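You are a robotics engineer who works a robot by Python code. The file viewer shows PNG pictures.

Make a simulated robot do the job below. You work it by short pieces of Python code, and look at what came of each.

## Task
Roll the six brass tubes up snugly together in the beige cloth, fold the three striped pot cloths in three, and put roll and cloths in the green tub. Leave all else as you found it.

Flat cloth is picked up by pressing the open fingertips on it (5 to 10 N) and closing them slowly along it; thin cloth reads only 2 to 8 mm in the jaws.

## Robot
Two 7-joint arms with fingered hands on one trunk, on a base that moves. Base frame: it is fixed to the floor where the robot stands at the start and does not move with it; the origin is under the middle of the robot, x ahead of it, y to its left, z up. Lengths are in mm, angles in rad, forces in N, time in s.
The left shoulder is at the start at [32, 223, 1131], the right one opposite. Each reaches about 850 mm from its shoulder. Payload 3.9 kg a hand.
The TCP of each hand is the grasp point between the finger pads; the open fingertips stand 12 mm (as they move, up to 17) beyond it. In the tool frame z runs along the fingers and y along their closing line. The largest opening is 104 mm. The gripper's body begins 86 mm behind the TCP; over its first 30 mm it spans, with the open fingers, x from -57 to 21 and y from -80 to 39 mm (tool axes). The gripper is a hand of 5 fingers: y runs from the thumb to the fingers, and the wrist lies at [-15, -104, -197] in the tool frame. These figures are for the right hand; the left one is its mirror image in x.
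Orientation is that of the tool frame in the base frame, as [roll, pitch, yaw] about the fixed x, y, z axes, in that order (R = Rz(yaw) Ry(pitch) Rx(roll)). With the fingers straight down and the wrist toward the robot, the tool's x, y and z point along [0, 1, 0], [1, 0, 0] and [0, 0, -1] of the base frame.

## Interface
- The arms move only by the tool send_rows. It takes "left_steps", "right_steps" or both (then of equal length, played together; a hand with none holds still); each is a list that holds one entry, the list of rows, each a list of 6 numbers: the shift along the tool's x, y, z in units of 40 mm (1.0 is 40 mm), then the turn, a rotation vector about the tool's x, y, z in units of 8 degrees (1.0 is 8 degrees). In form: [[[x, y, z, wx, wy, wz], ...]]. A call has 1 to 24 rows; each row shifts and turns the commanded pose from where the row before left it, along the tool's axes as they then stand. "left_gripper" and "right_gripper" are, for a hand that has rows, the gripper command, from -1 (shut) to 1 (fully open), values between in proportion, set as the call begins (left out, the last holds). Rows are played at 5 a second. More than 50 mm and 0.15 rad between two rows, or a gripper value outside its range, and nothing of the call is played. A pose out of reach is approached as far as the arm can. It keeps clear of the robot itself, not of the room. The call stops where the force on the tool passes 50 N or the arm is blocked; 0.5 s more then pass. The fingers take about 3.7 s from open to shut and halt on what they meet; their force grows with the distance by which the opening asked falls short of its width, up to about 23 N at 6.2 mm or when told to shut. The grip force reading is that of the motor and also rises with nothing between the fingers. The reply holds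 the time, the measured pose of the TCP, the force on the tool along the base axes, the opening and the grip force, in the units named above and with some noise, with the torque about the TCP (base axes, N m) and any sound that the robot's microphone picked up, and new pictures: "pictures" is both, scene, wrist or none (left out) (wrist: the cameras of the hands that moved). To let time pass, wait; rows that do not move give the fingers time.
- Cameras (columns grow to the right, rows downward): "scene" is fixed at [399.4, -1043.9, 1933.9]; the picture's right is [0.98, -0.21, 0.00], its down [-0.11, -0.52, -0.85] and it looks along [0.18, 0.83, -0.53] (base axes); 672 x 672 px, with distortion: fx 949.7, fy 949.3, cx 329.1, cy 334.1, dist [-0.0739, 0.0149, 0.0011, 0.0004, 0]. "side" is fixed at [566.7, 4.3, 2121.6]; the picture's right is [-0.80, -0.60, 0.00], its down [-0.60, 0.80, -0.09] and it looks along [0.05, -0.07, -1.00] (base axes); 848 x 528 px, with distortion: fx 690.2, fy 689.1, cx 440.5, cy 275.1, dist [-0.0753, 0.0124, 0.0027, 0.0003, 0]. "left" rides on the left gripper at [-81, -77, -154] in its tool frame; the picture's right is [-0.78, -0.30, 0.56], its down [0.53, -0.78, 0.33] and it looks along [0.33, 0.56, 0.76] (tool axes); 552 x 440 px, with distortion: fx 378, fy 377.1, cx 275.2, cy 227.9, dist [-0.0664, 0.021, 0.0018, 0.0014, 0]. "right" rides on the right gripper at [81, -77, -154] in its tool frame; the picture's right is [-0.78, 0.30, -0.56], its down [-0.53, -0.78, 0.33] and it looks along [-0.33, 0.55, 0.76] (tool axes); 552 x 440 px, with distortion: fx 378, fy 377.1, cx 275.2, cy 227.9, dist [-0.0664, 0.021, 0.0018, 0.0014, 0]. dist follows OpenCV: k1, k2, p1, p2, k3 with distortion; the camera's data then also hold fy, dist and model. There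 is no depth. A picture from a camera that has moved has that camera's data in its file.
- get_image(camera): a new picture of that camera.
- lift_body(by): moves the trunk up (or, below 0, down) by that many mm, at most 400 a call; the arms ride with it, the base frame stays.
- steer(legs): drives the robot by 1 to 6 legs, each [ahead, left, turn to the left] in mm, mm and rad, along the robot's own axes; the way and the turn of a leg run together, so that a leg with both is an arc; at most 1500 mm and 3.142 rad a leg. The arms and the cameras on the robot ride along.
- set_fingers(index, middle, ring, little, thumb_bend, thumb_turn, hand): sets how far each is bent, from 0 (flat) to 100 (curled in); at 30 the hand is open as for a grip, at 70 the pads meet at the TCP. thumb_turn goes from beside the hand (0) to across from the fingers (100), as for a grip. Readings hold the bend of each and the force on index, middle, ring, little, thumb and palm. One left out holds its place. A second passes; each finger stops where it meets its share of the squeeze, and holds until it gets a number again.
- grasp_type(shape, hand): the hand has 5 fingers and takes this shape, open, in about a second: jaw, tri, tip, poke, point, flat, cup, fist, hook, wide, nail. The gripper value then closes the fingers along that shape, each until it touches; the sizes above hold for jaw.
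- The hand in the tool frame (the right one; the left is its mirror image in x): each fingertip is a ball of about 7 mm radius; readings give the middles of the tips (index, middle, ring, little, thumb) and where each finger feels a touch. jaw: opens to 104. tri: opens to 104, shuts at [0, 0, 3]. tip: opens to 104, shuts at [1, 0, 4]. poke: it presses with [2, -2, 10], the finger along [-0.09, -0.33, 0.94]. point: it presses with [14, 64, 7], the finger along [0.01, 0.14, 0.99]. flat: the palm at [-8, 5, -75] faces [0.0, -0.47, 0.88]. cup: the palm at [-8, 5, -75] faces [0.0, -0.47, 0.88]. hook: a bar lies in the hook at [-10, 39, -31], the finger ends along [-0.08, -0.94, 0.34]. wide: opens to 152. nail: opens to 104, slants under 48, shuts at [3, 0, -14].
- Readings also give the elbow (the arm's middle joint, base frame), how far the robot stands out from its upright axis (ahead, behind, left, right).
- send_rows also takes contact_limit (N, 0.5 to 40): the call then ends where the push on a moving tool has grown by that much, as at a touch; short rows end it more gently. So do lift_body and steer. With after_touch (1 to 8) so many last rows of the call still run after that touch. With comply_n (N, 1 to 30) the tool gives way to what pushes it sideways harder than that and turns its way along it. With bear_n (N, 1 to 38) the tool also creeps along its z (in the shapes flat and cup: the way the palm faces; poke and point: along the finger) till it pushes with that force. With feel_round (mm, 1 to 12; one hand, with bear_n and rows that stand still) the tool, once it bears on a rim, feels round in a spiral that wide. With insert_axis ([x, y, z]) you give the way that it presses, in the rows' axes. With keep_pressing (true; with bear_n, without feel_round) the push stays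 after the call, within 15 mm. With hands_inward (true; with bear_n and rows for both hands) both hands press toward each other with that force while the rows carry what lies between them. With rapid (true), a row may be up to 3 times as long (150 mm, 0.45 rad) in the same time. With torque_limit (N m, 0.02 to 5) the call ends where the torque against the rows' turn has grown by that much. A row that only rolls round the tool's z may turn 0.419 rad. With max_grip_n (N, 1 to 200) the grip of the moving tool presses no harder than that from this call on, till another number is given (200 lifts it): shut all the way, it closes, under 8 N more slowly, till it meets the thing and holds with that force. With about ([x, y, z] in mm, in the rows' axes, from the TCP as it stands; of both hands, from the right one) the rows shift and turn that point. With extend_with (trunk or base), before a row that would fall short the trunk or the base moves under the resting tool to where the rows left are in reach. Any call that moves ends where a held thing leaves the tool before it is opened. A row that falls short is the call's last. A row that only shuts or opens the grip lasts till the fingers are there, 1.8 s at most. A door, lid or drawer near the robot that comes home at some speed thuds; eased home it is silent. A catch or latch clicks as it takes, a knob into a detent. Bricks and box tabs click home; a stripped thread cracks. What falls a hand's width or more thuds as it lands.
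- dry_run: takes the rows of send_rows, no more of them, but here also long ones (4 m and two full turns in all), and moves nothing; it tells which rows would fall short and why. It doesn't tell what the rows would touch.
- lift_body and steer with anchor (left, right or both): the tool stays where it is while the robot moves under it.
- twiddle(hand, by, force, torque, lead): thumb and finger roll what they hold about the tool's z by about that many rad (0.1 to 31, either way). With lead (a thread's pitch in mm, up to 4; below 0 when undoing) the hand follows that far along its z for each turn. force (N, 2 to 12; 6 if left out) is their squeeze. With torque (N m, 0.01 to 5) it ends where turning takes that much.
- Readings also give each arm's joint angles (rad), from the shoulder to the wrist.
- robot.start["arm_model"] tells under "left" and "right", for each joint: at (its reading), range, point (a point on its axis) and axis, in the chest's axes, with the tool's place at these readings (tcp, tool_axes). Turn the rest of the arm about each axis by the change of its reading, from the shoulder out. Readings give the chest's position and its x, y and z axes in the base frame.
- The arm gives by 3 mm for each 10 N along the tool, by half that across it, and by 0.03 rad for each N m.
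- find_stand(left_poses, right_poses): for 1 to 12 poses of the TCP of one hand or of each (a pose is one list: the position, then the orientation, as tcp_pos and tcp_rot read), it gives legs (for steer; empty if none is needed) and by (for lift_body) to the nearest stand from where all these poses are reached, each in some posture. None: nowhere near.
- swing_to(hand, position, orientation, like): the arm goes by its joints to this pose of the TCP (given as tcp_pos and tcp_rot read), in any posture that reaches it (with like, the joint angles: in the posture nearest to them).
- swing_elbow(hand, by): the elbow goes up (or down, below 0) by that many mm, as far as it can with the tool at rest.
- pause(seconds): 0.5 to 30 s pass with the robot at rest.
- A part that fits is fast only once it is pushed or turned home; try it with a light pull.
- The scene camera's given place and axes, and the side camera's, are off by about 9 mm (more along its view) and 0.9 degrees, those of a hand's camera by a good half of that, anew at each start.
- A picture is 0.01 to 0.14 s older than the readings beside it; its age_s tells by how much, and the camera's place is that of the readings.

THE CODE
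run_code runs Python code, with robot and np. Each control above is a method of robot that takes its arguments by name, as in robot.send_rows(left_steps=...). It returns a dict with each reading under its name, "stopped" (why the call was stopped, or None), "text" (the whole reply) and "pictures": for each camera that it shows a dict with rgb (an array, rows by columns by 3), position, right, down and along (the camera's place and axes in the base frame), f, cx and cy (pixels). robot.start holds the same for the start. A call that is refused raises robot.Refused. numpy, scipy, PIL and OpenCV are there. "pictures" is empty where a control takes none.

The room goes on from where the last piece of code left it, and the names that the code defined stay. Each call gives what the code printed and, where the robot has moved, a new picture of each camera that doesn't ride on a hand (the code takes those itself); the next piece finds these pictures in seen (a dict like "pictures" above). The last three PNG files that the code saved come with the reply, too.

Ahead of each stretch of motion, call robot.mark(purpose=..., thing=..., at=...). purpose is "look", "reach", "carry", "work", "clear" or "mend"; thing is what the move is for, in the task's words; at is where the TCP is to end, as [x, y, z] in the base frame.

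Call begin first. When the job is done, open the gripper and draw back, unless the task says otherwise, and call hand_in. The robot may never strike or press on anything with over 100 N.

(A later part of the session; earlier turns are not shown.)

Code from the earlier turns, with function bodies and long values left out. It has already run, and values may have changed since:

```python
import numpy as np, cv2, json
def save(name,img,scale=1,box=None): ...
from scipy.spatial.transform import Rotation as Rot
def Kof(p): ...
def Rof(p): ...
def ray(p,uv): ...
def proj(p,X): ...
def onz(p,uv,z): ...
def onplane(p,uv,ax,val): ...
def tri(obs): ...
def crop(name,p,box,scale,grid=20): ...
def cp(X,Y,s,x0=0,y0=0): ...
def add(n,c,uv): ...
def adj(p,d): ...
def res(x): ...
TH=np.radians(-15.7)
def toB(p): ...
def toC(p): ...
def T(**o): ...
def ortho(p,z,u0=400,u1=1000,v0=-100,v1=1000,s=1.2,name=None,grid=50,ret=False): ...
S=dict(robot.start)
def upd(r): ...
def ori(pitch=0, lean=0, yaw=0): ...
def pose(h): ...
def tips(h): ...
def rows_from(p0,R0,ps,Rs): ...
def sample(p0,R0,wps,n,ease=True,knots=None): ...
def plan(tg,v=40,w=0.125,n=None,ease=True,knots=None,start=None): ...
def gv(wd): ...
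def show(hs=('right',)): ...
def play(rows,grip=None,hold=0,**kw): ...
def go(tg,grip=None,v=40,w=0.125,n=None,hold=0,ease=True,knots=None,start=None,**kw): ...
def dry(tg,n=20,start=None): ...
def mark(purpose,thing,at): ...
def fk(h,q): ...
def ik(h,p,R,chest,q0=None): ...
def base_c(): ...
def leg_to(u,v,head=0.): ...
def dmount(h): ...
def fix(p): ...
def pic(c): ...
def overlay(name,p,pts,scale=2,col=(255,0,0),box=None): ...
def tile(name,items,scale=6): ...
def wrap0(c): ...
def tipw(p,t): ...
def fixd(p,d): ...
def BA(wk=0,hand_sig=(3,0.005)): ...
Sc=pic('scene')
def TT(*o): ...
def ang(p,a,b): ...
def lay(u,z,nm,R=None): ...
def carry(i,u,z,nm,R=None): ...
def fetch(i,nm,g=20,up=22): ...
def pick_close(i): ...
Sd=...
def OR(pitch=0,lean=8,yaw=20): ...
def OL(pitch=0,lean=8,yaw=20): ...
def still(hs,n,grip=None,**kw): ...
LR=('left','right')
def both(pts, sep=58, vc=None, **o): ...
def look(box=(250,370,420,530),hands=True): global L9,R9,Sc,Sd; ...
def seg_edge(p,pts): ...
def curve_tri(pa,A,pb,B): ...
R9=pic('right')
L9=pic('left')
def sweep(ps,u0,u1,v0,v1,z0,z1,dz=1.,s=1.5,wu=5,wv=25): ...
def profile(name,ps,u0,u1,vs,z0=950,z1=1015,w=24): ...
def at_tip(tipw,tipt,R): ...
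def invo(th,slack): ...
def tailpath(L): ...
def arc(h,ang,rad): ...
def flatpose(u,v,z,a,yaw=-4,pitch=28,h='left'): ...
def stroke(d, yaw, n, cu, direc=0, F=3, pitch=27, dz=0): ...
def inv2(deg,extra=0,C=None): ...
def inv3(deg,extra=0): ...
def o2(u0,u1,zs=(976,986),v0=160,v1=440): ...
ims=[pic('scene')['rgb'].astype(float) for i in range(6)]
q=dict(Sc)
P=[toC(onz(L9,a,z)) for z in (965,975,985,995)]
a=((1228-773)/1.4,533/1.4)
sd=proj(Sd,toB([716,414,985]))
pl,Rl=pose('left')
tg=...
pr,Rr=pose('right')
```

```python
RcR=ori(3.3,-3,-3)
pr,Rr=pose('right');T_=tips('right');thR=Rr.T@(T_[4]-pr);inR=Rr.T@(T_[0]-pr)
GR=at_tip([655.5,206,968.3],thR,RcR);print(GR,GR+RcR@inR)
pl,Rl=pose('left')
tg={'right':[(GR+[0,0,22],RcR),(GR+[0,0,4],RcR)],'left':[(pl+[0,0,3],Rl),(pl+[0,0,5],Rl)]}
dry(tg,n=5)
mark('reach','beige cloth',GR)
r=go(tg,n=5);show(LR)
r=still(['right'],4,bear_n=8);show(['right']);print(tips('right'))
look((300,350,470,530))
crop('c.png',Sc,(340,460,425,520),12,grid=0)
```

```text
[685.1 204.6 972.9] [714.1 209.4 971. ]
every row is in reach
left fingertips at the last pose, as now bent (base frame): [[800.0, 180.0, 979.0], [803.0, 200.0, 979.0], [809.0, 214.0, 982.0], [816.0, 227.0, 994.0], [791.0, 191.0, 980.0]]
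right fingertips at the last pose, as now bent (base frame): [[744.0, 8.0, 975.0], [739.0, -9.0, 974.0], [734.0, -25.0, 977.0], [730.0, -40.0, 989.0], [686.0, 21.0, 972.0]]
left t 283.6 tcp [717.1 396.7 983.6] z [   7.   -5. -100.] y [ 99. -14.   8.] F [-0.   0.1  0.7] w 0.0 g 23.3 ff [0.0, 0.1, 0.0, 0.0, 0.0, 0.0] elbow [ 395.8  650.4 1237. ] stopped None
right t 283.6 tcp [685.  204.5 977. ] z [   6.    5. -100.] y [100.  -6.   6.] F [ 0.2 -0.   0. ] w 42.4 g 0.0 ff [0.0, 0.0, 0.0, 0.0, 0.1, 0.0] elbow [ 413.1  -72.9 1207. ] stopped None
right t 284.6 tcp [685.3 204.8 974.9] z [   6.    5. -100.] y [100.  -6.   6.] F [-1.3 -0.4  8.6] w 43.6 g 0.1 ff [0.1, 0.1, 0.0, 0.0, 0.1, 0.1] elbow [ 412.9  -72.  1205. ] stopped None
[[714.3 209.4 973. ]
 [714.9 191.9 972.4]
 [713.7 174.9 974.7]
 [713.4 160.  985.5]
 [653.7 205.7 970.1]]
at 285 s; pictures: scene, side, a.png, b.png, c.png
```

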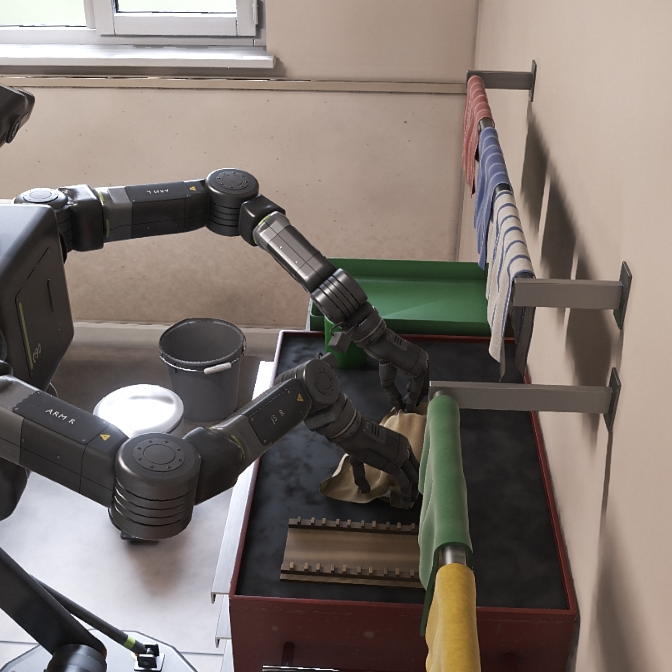

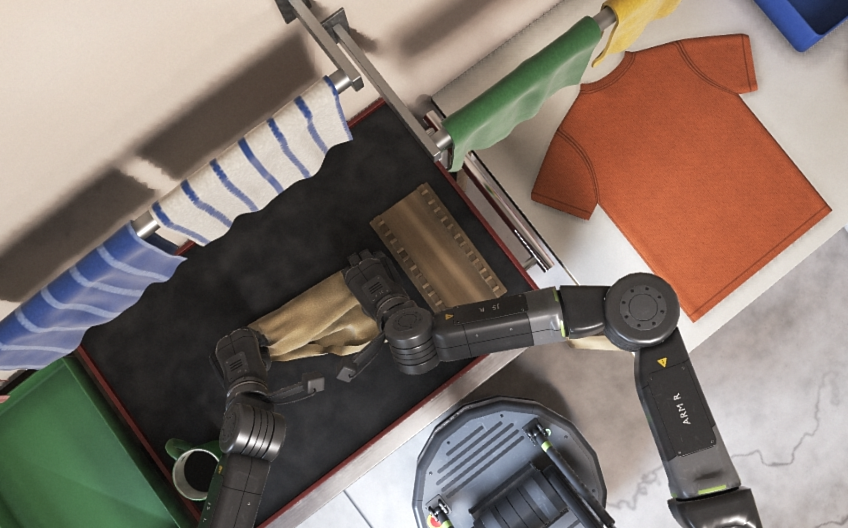

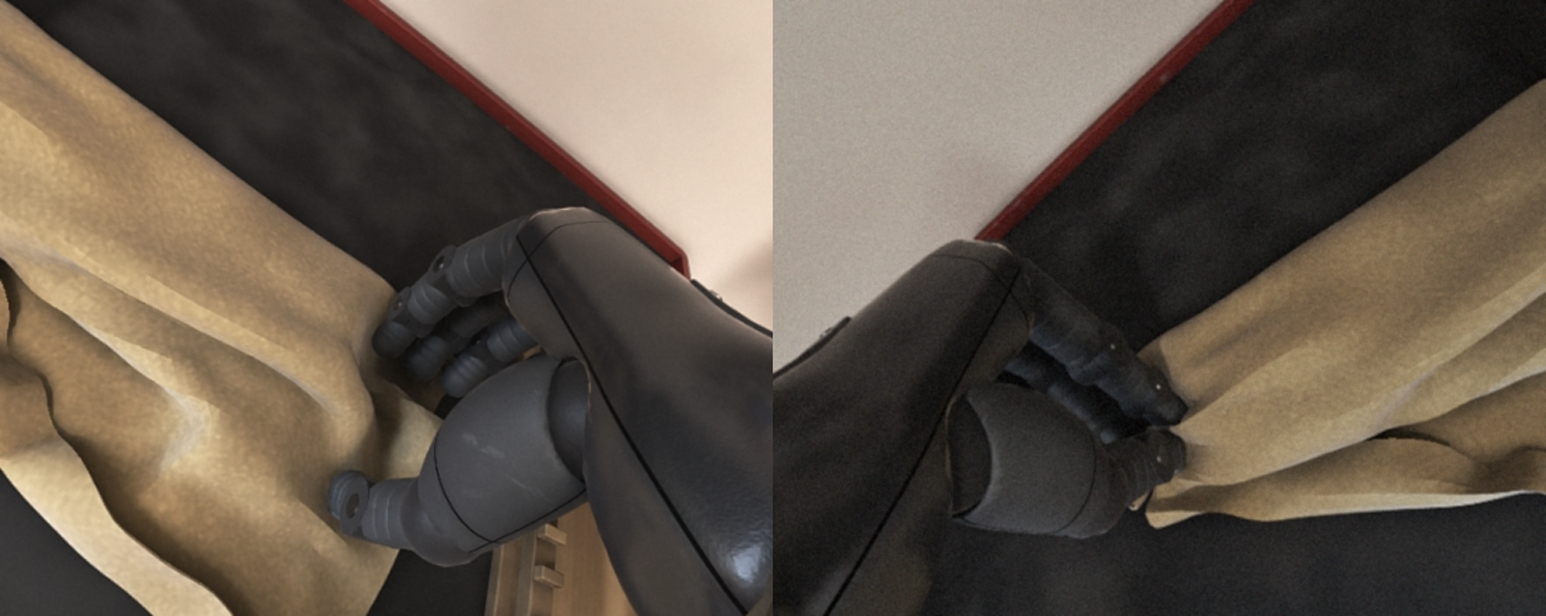

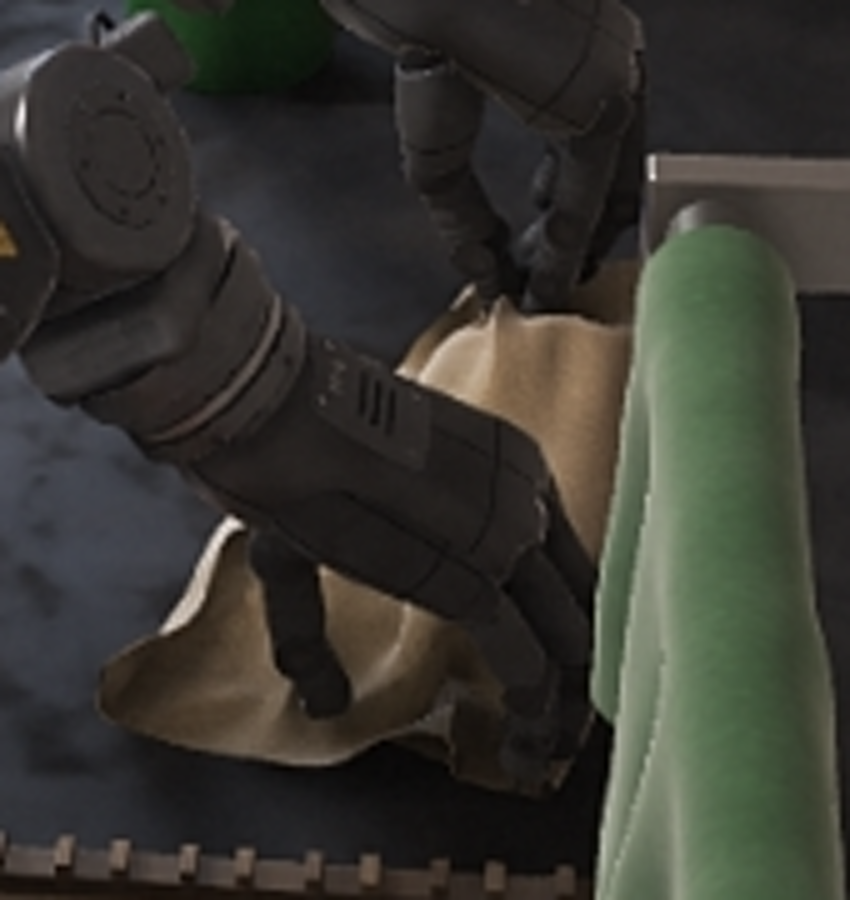

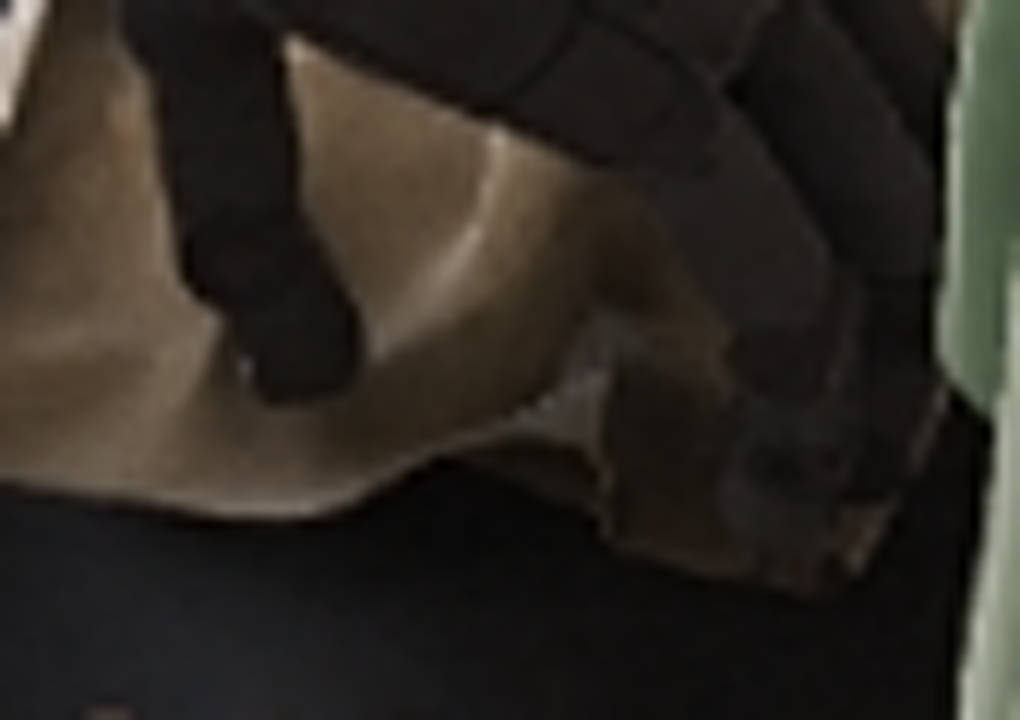

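```python
def cop(h):
    F=np.array(S[h+'_ft_force']);M=np.array(S[h+'_torque'])*1000
    Rz=Rot.from_euler('z',-TH).as_matrix();F=Rz@F;M=Rz@M
    return F.round(1),M.round(0),'du,dv',(-M[1]/F[2]).round(0),(M[0]/F[2]).round(0)
print(cop('right'),cop('left'),S['right_touch'])
```

```text
(array([-1.3, -0.4,  8.6]), array([ 30., 299.,  30.]), 'du,dv', np.float64(-35.0), np.float64(4.0)) (array([ 0.1, -0.1,  0.6]), array([ 11.,  34., -10.]), 'du,dv', np.float64(-57.0), np.float64(19.0)) [None, None, None, None, [3.1, -24.8, 11.7]]
at 285 s; pictures: none, as the robot has not moved
```

```python
pr,Rr=pose('right')
mark('work','beige cloth',pr+[6,0,0])
RcR=ori(1.0,-3,-3)
r=go({'right':[(pr-[0,0,1.2],RcR)]},n=1,hold=2,bear_n=8);print(cop('right'),tips('right')[[0,1,4]])
pr,Rr=pose('right')
r=go({'right':[(pr+[7,-0.5,0],Rr)]},{'right':0},n=7,hold=3,bear_n=8,ease=False);show(LR);print(cop('right'),tips('right'))
look((300,350,470,530))
crop('c.png',Sc,(340,460,425,520),12,grid=0)
```

```text
(array([-0.7, -0.1,  6.5]), array([-18., 213.,  10.]), 'du,dv', np.float64(-33.0), np.float64(-3.0)) [[714.1 209.2 970.2]
 [714.6 191.7 969.5]
 [654.9 205.9 970.3]]
left t 289.4 tcp [716.2 396.8 983.5] z [   7.   -5. -100.] y [ 99. -14.   8.] F [0.  0.  0.7] w 0.0 g 22.8 ff [0.0, 0.0, 0.0, 0.0, 0.0, 0.0] elbow [ 395.8  650.4 1236.9] stopped None
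right t 289.4 tcp [692.  205.3 973.4] z [   2.    5. -100.] y [100.  -5.   2.] F [-1.6  0.1  7.4] w 0.0 g 22.9 ff [0.0, 0.0, 0.0, 0.0, 0.0, 0.1] elbow [ 416.3  -65.8 1205. ] stopped None
(array([-1.6,  0.1,  7.4]), array([22., 69.,  0.]), 'du,dv', np.float64(-9.0), np.float64(3.0)) [[694.  212.8 969.3]
 [693.  198.  968.9]
 [690.8 177.1 971. ]
 [691.  162.3 983.9]
 [680.8 207.  969.6]]
at 289 s; pictures: scene, side, a.png, b.png, c.png
```

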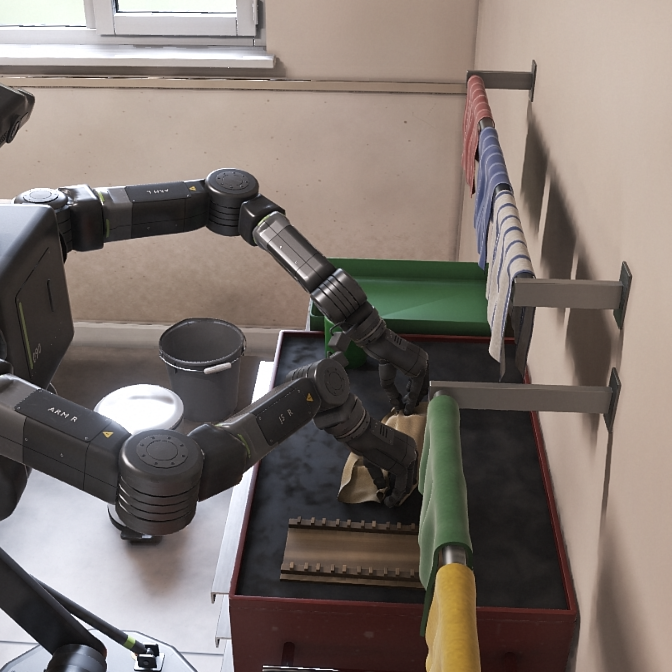

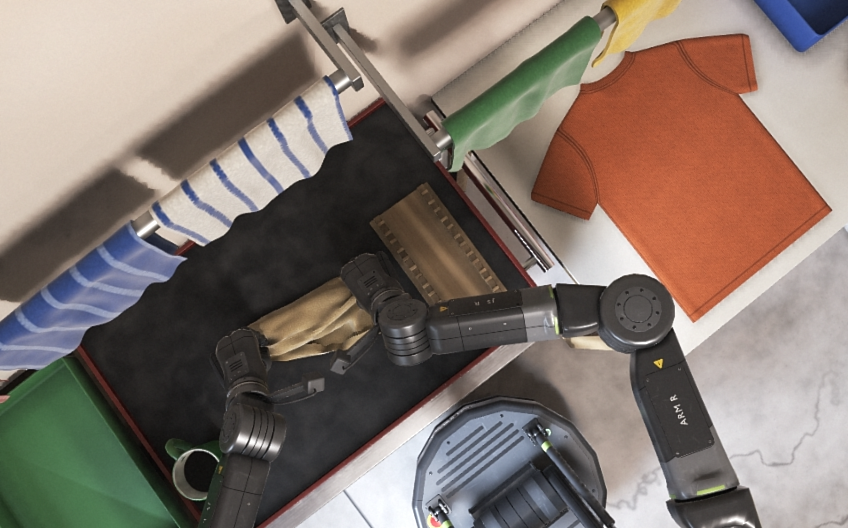

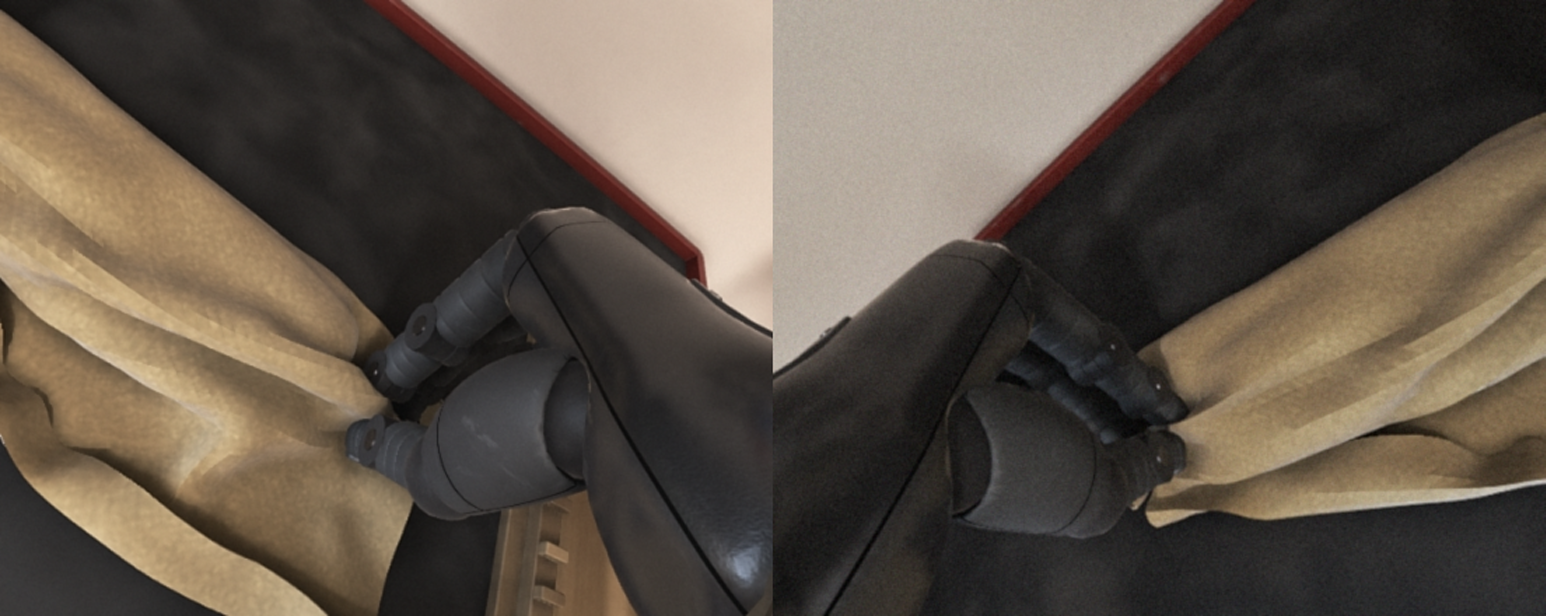

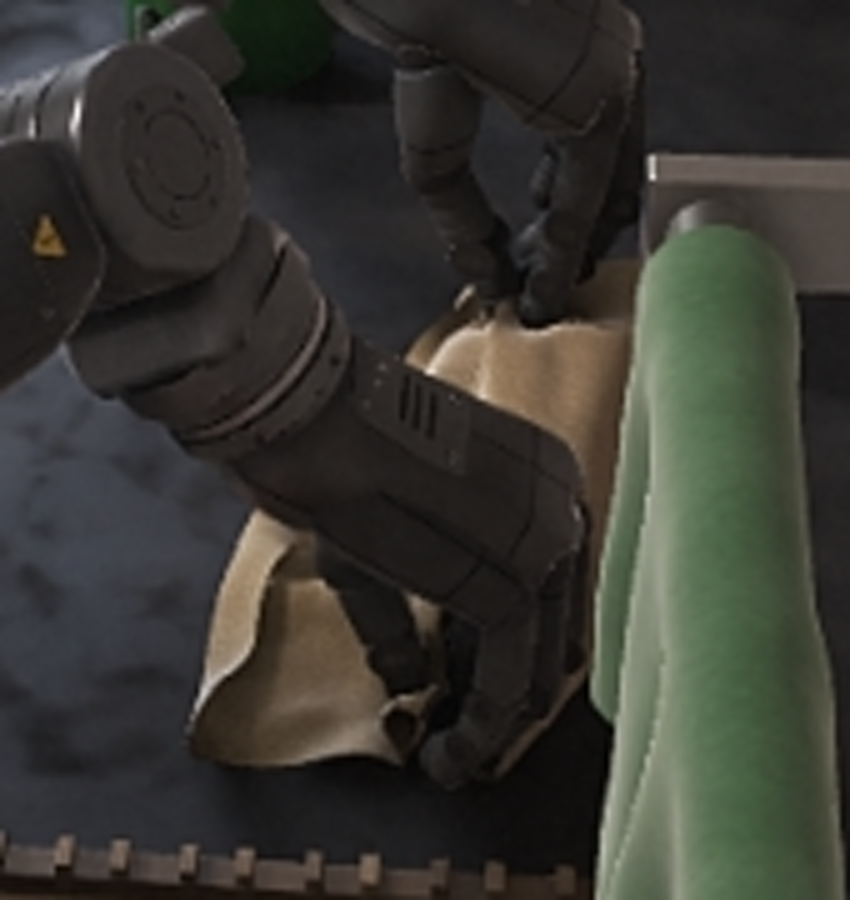

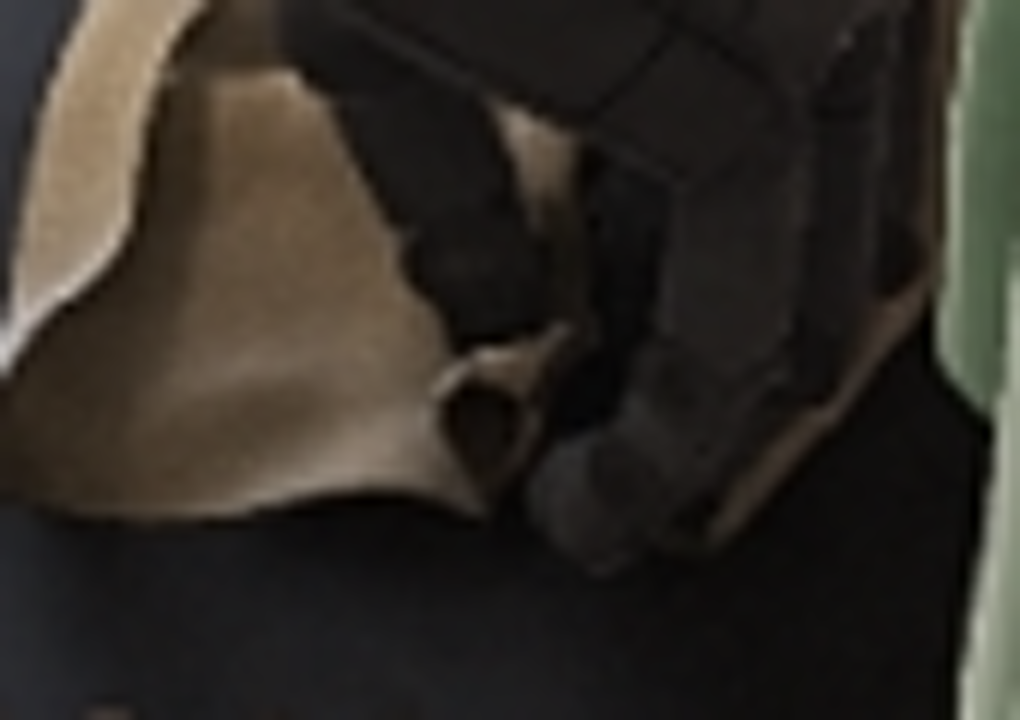

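```python
pr,Rr=pose('right');pl,Rl=pose('left')
mark('work','beige cloth',[720,300,1040])
r=go({'right':[(pr+[3,0,20],Rr),([708,204.5,1033],Rr)],'left':[(pl+[5,0,18],Rl),([733,396,1042],Rl)]},n=9,hold=3);show(LR);print(S['left_mean force'],S['right_mean force'])
look((300,330,470,530))
crop('c.png',Sc,(340,435,425,515),11,grid=0)
```

```text
left t 292.7 tcp [ 733.7  395.9 1041.2] z [   7.   -5. -100.] y [ 99. -14.   8.] F [-0.  -0.6 -1.1] w 0.0 g 22.4 ff [0.0, 0.0, 0.0, 0.0, 0.1, 0.0] elbow [ 399.6  644.2 1267. ] stopped None
right t 292.7 tcp [ 707.6  203.4 1028.2] z [   2.    5. -100.] y [100.  -5.   2.] F [ 0.4  1.2 -1.5] w 0.0 g 23.1 ff [0.0, 0.0, 0.0, 0.0, 0.0, 0.1] elbow [ 420.6  -62.5 1232. ] stopped None
[-0.15, -0.57, -1.09] [0.43, 0.82, -1.54]
at 293 s; pictures: scene, side, a.png, b.png, c.png
```

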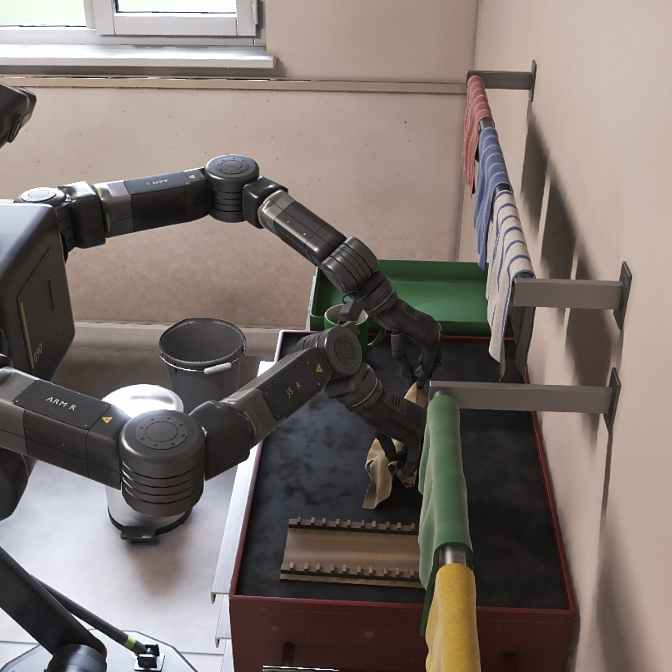

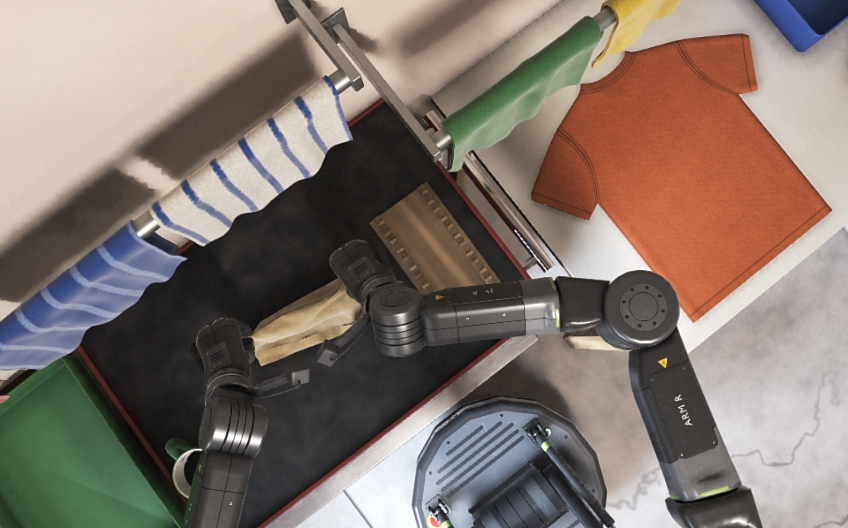

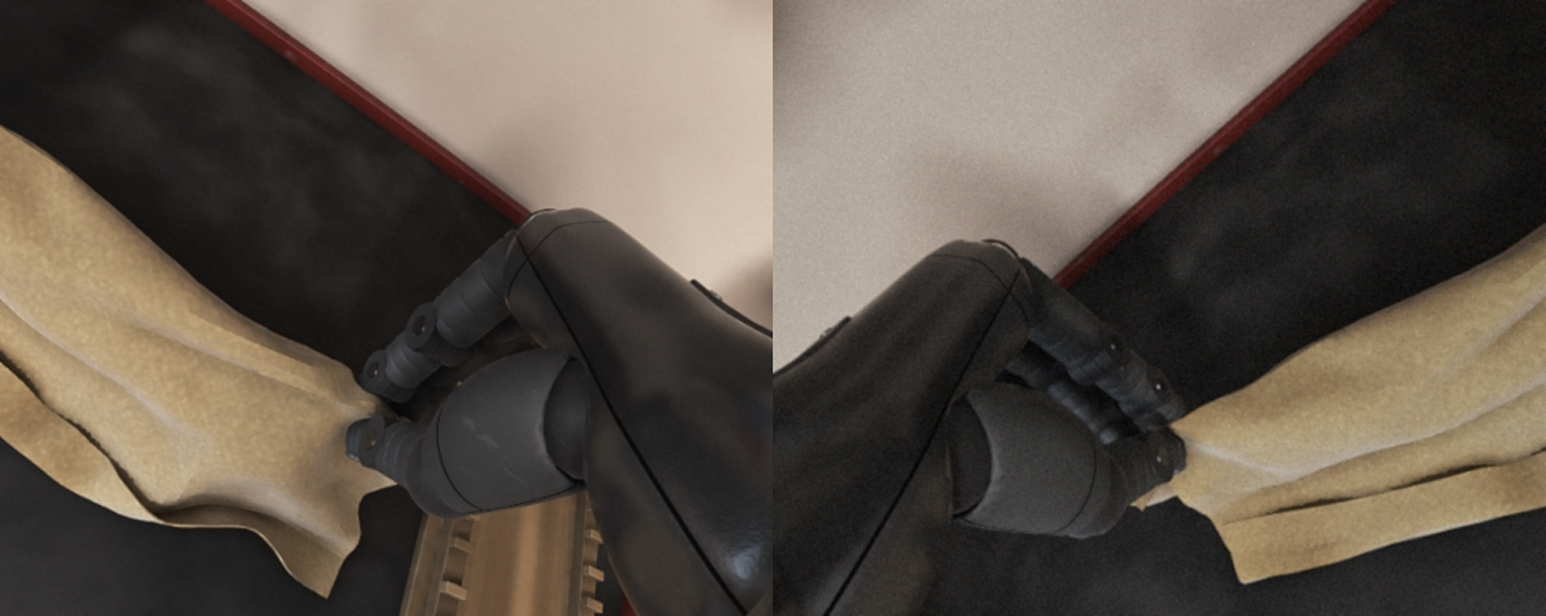

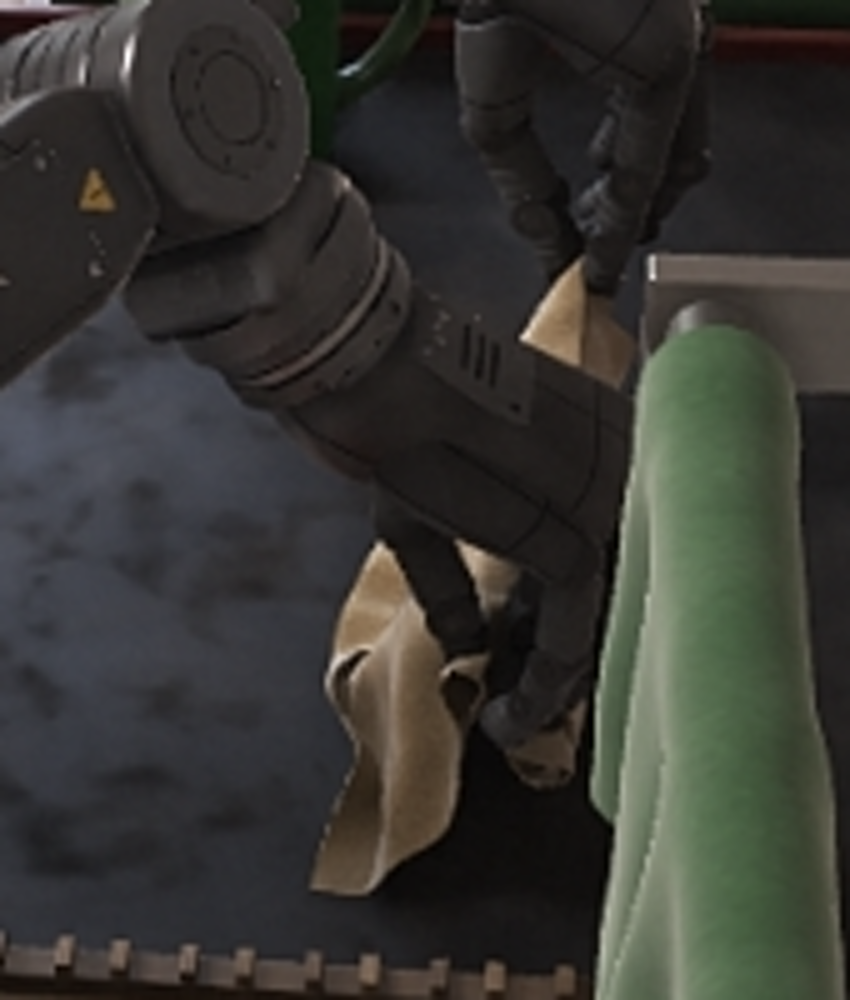

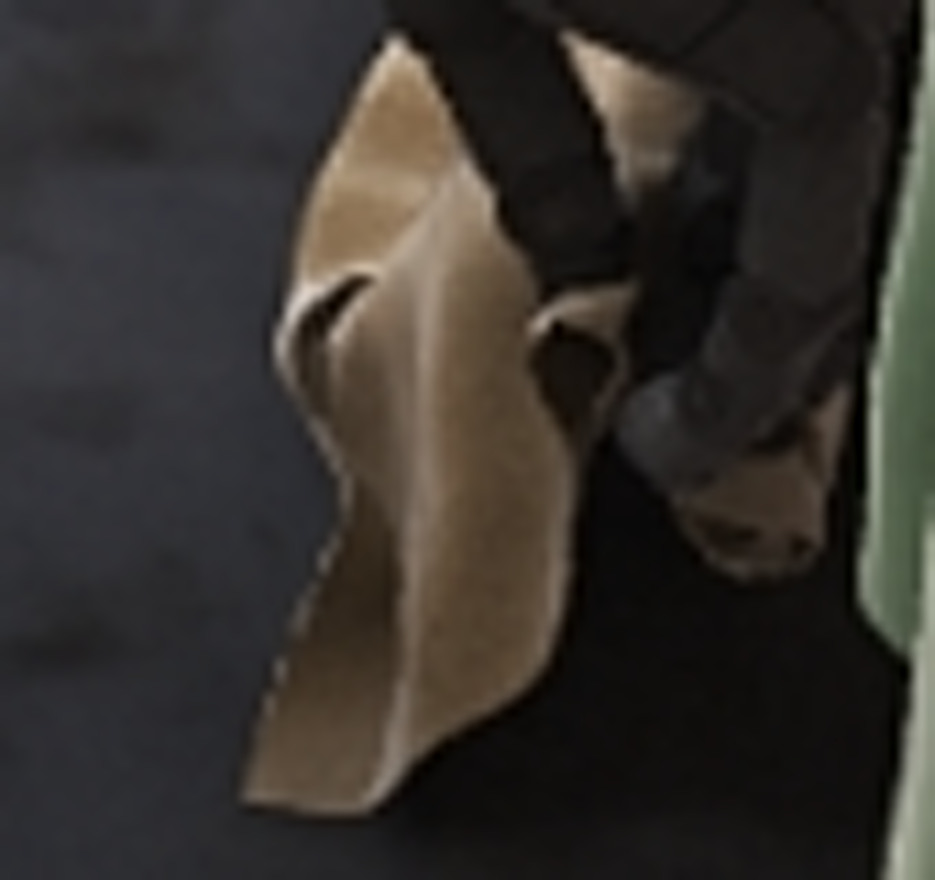

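```python
RR1=ori(35,-3,5);RL1=ori(35,2,0)
tg={'right':[([735,204,1047],ori(15,-3,1)),([775,204,1054],RR1)],'left':[([750,396.5,1059],ori(18,2,-4)),([775,396.5,1065],RL1)]}
mark('work','beige cloth',[775,300,1060])
dry(tg,n=9)
r=go(tg,n=9,hold=2);show(LR);print(S['left_mean force'],S['right_mean force'])
look((330,330,500,530))
ortho(Sd,1000,660,860,130,460,s=3,name='c.png',grid=20)
```

```text
every row is in reach
left fingertips at the last pose, as now bent (base frame): [[858.0, 164.0, 1064.0], [859.0, 184.0, 1062.0], [861.0, 199.0, 1065.0], [860.0, 215.0, 1075.0], [849.0, 173.0, 1059.0]]
right fingertips at the last pose, as now bent (base frame): [[807.0, -6.0, 1053.0], [803.0, -22.0, 1051.0], [798.0, -41.0, 1052.0], [790.0, -56.0, 1063.0], [795.0, -11.0, 1046.0]]
left t 295.1 tcp [ 774.4  395.9 1065.2] z [ 57.  -4. -82.] y [82.  0. 57.] F [ 0.1 -0.6 -1.1] w 0.0 g 22.8 ff [0.1, 0.0, 0.1, 0.0, 0.0, 0.0] elbow [ 391.3  655.3 1220. ] stopped None
right t 295.1 tcp [ 775.1  203.6 1054.1] z [ 57.  10. -82.] y [82.  7. 57.] F [ 0.1  0.9 -1.8] w 0.0 g 22.8 ff [0.0, 0.0, 0.0, 0.0, 0.1, 0.0] elbow [ 405.5  -86.5 1193. ] stopped None
[-0.05, -0.69, -0.99] [0.35, 0.88, -1.42]
at 295 s; pictures: scene, side, a.png, b.png, c.png
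```

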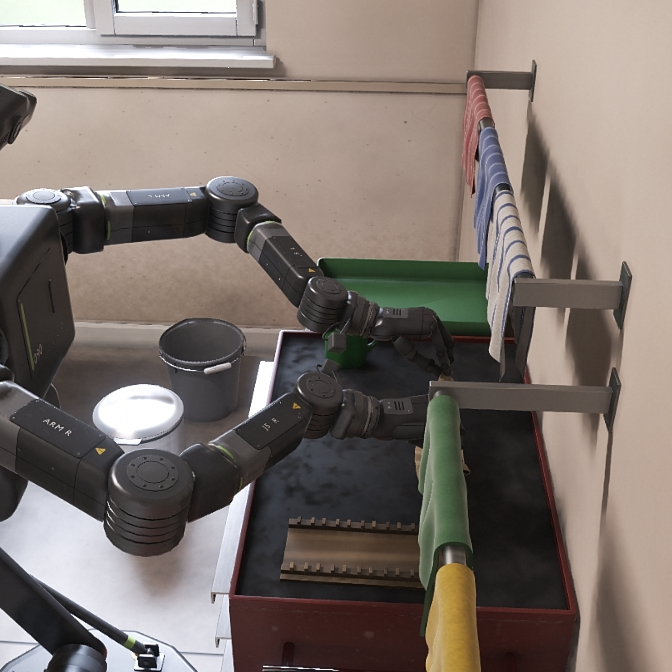

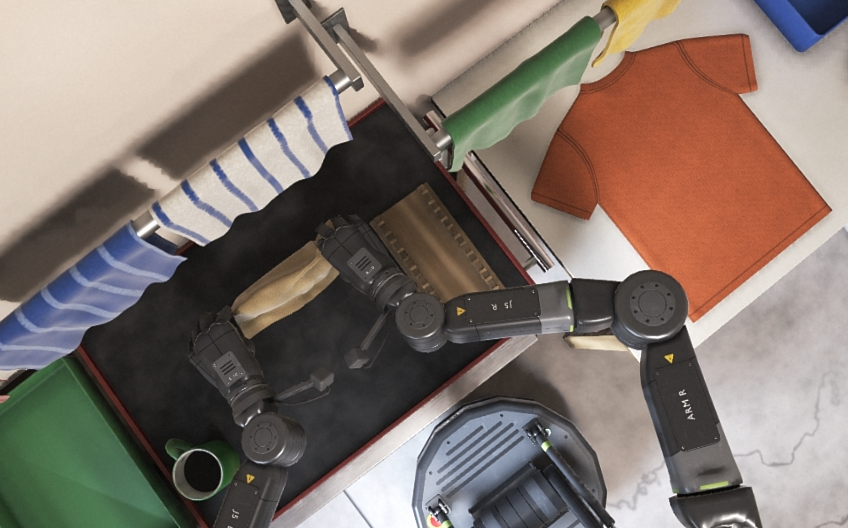

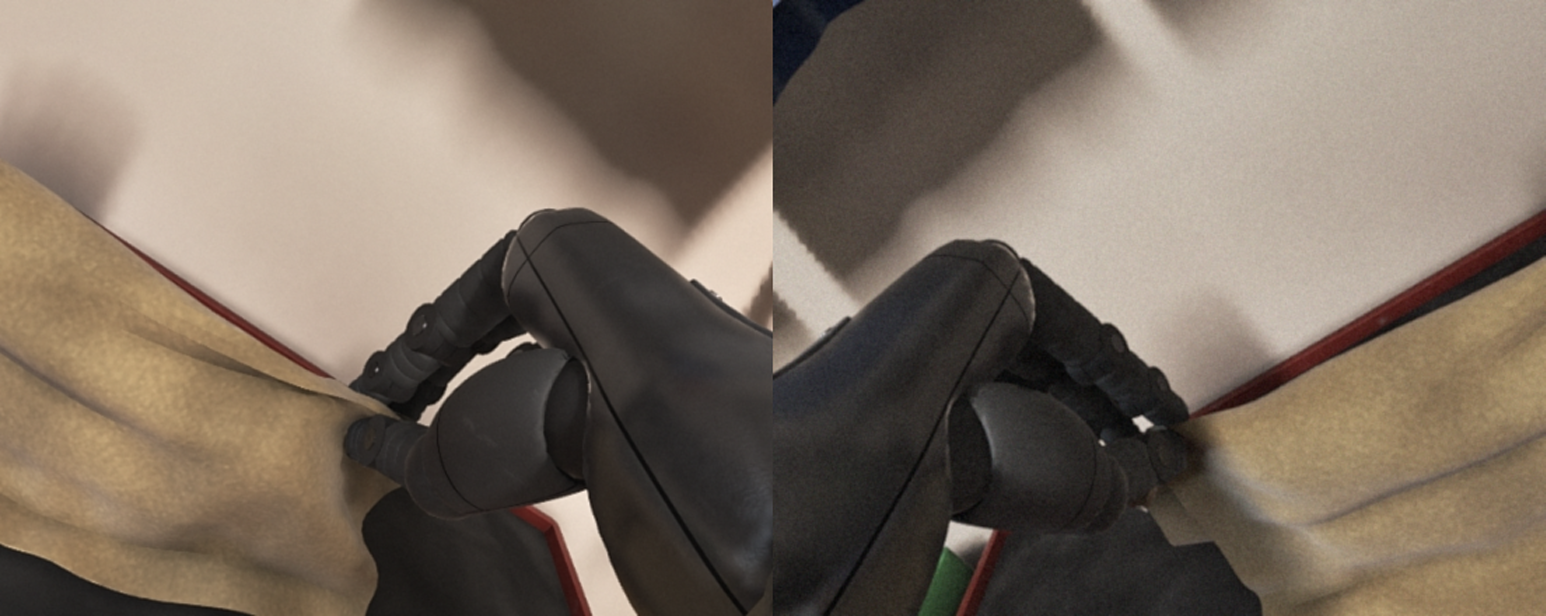

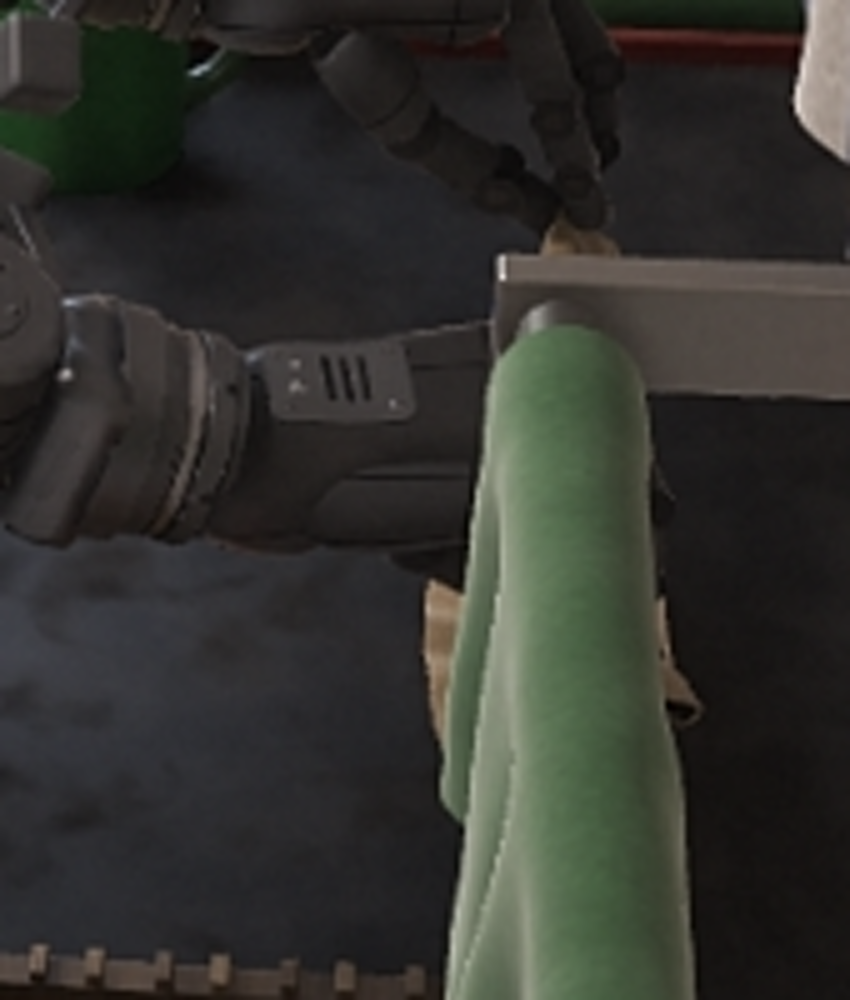

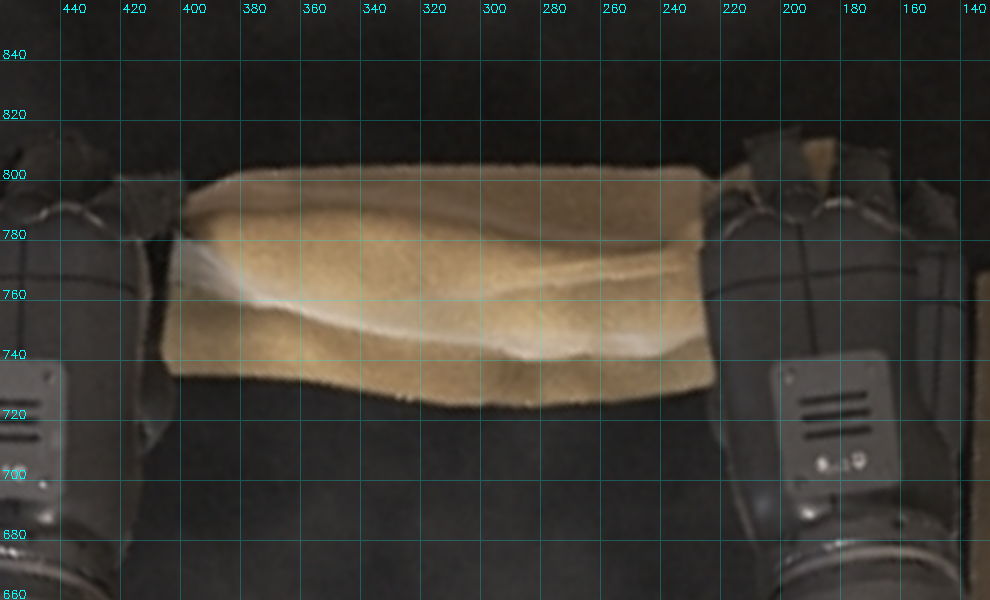

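```python
import inspect
show(['left','right'])
look((200,250,560,560))
```

```text
left t 295.1 tcp [ 774.4  395.9 1065.2] z [ 57.  -4. -82.] y [82.  0. 57.] F [ 0.1 -0.6 -1.1] w 0.0 g 22.8 ff [0.1, 0.0, 0.1, 0.0, 0.0, 0.0] elbow [ 391.3  655.3 1220. ] stopped None
right t 295.1 tcp [ 775.1  203.6 1054.1] z [ 57.  10. -82.] y [82.  7. 57.] F [ 0.1  0.9 -1.8] w 0.0 g 22.8 ff [0.0, 0.0, 0.0, 0.0, 0.1, 0.0] elbow [ 405.5  -86.5 1193. ] stopped None
at 295 s; pictures: a.png, b.png
```

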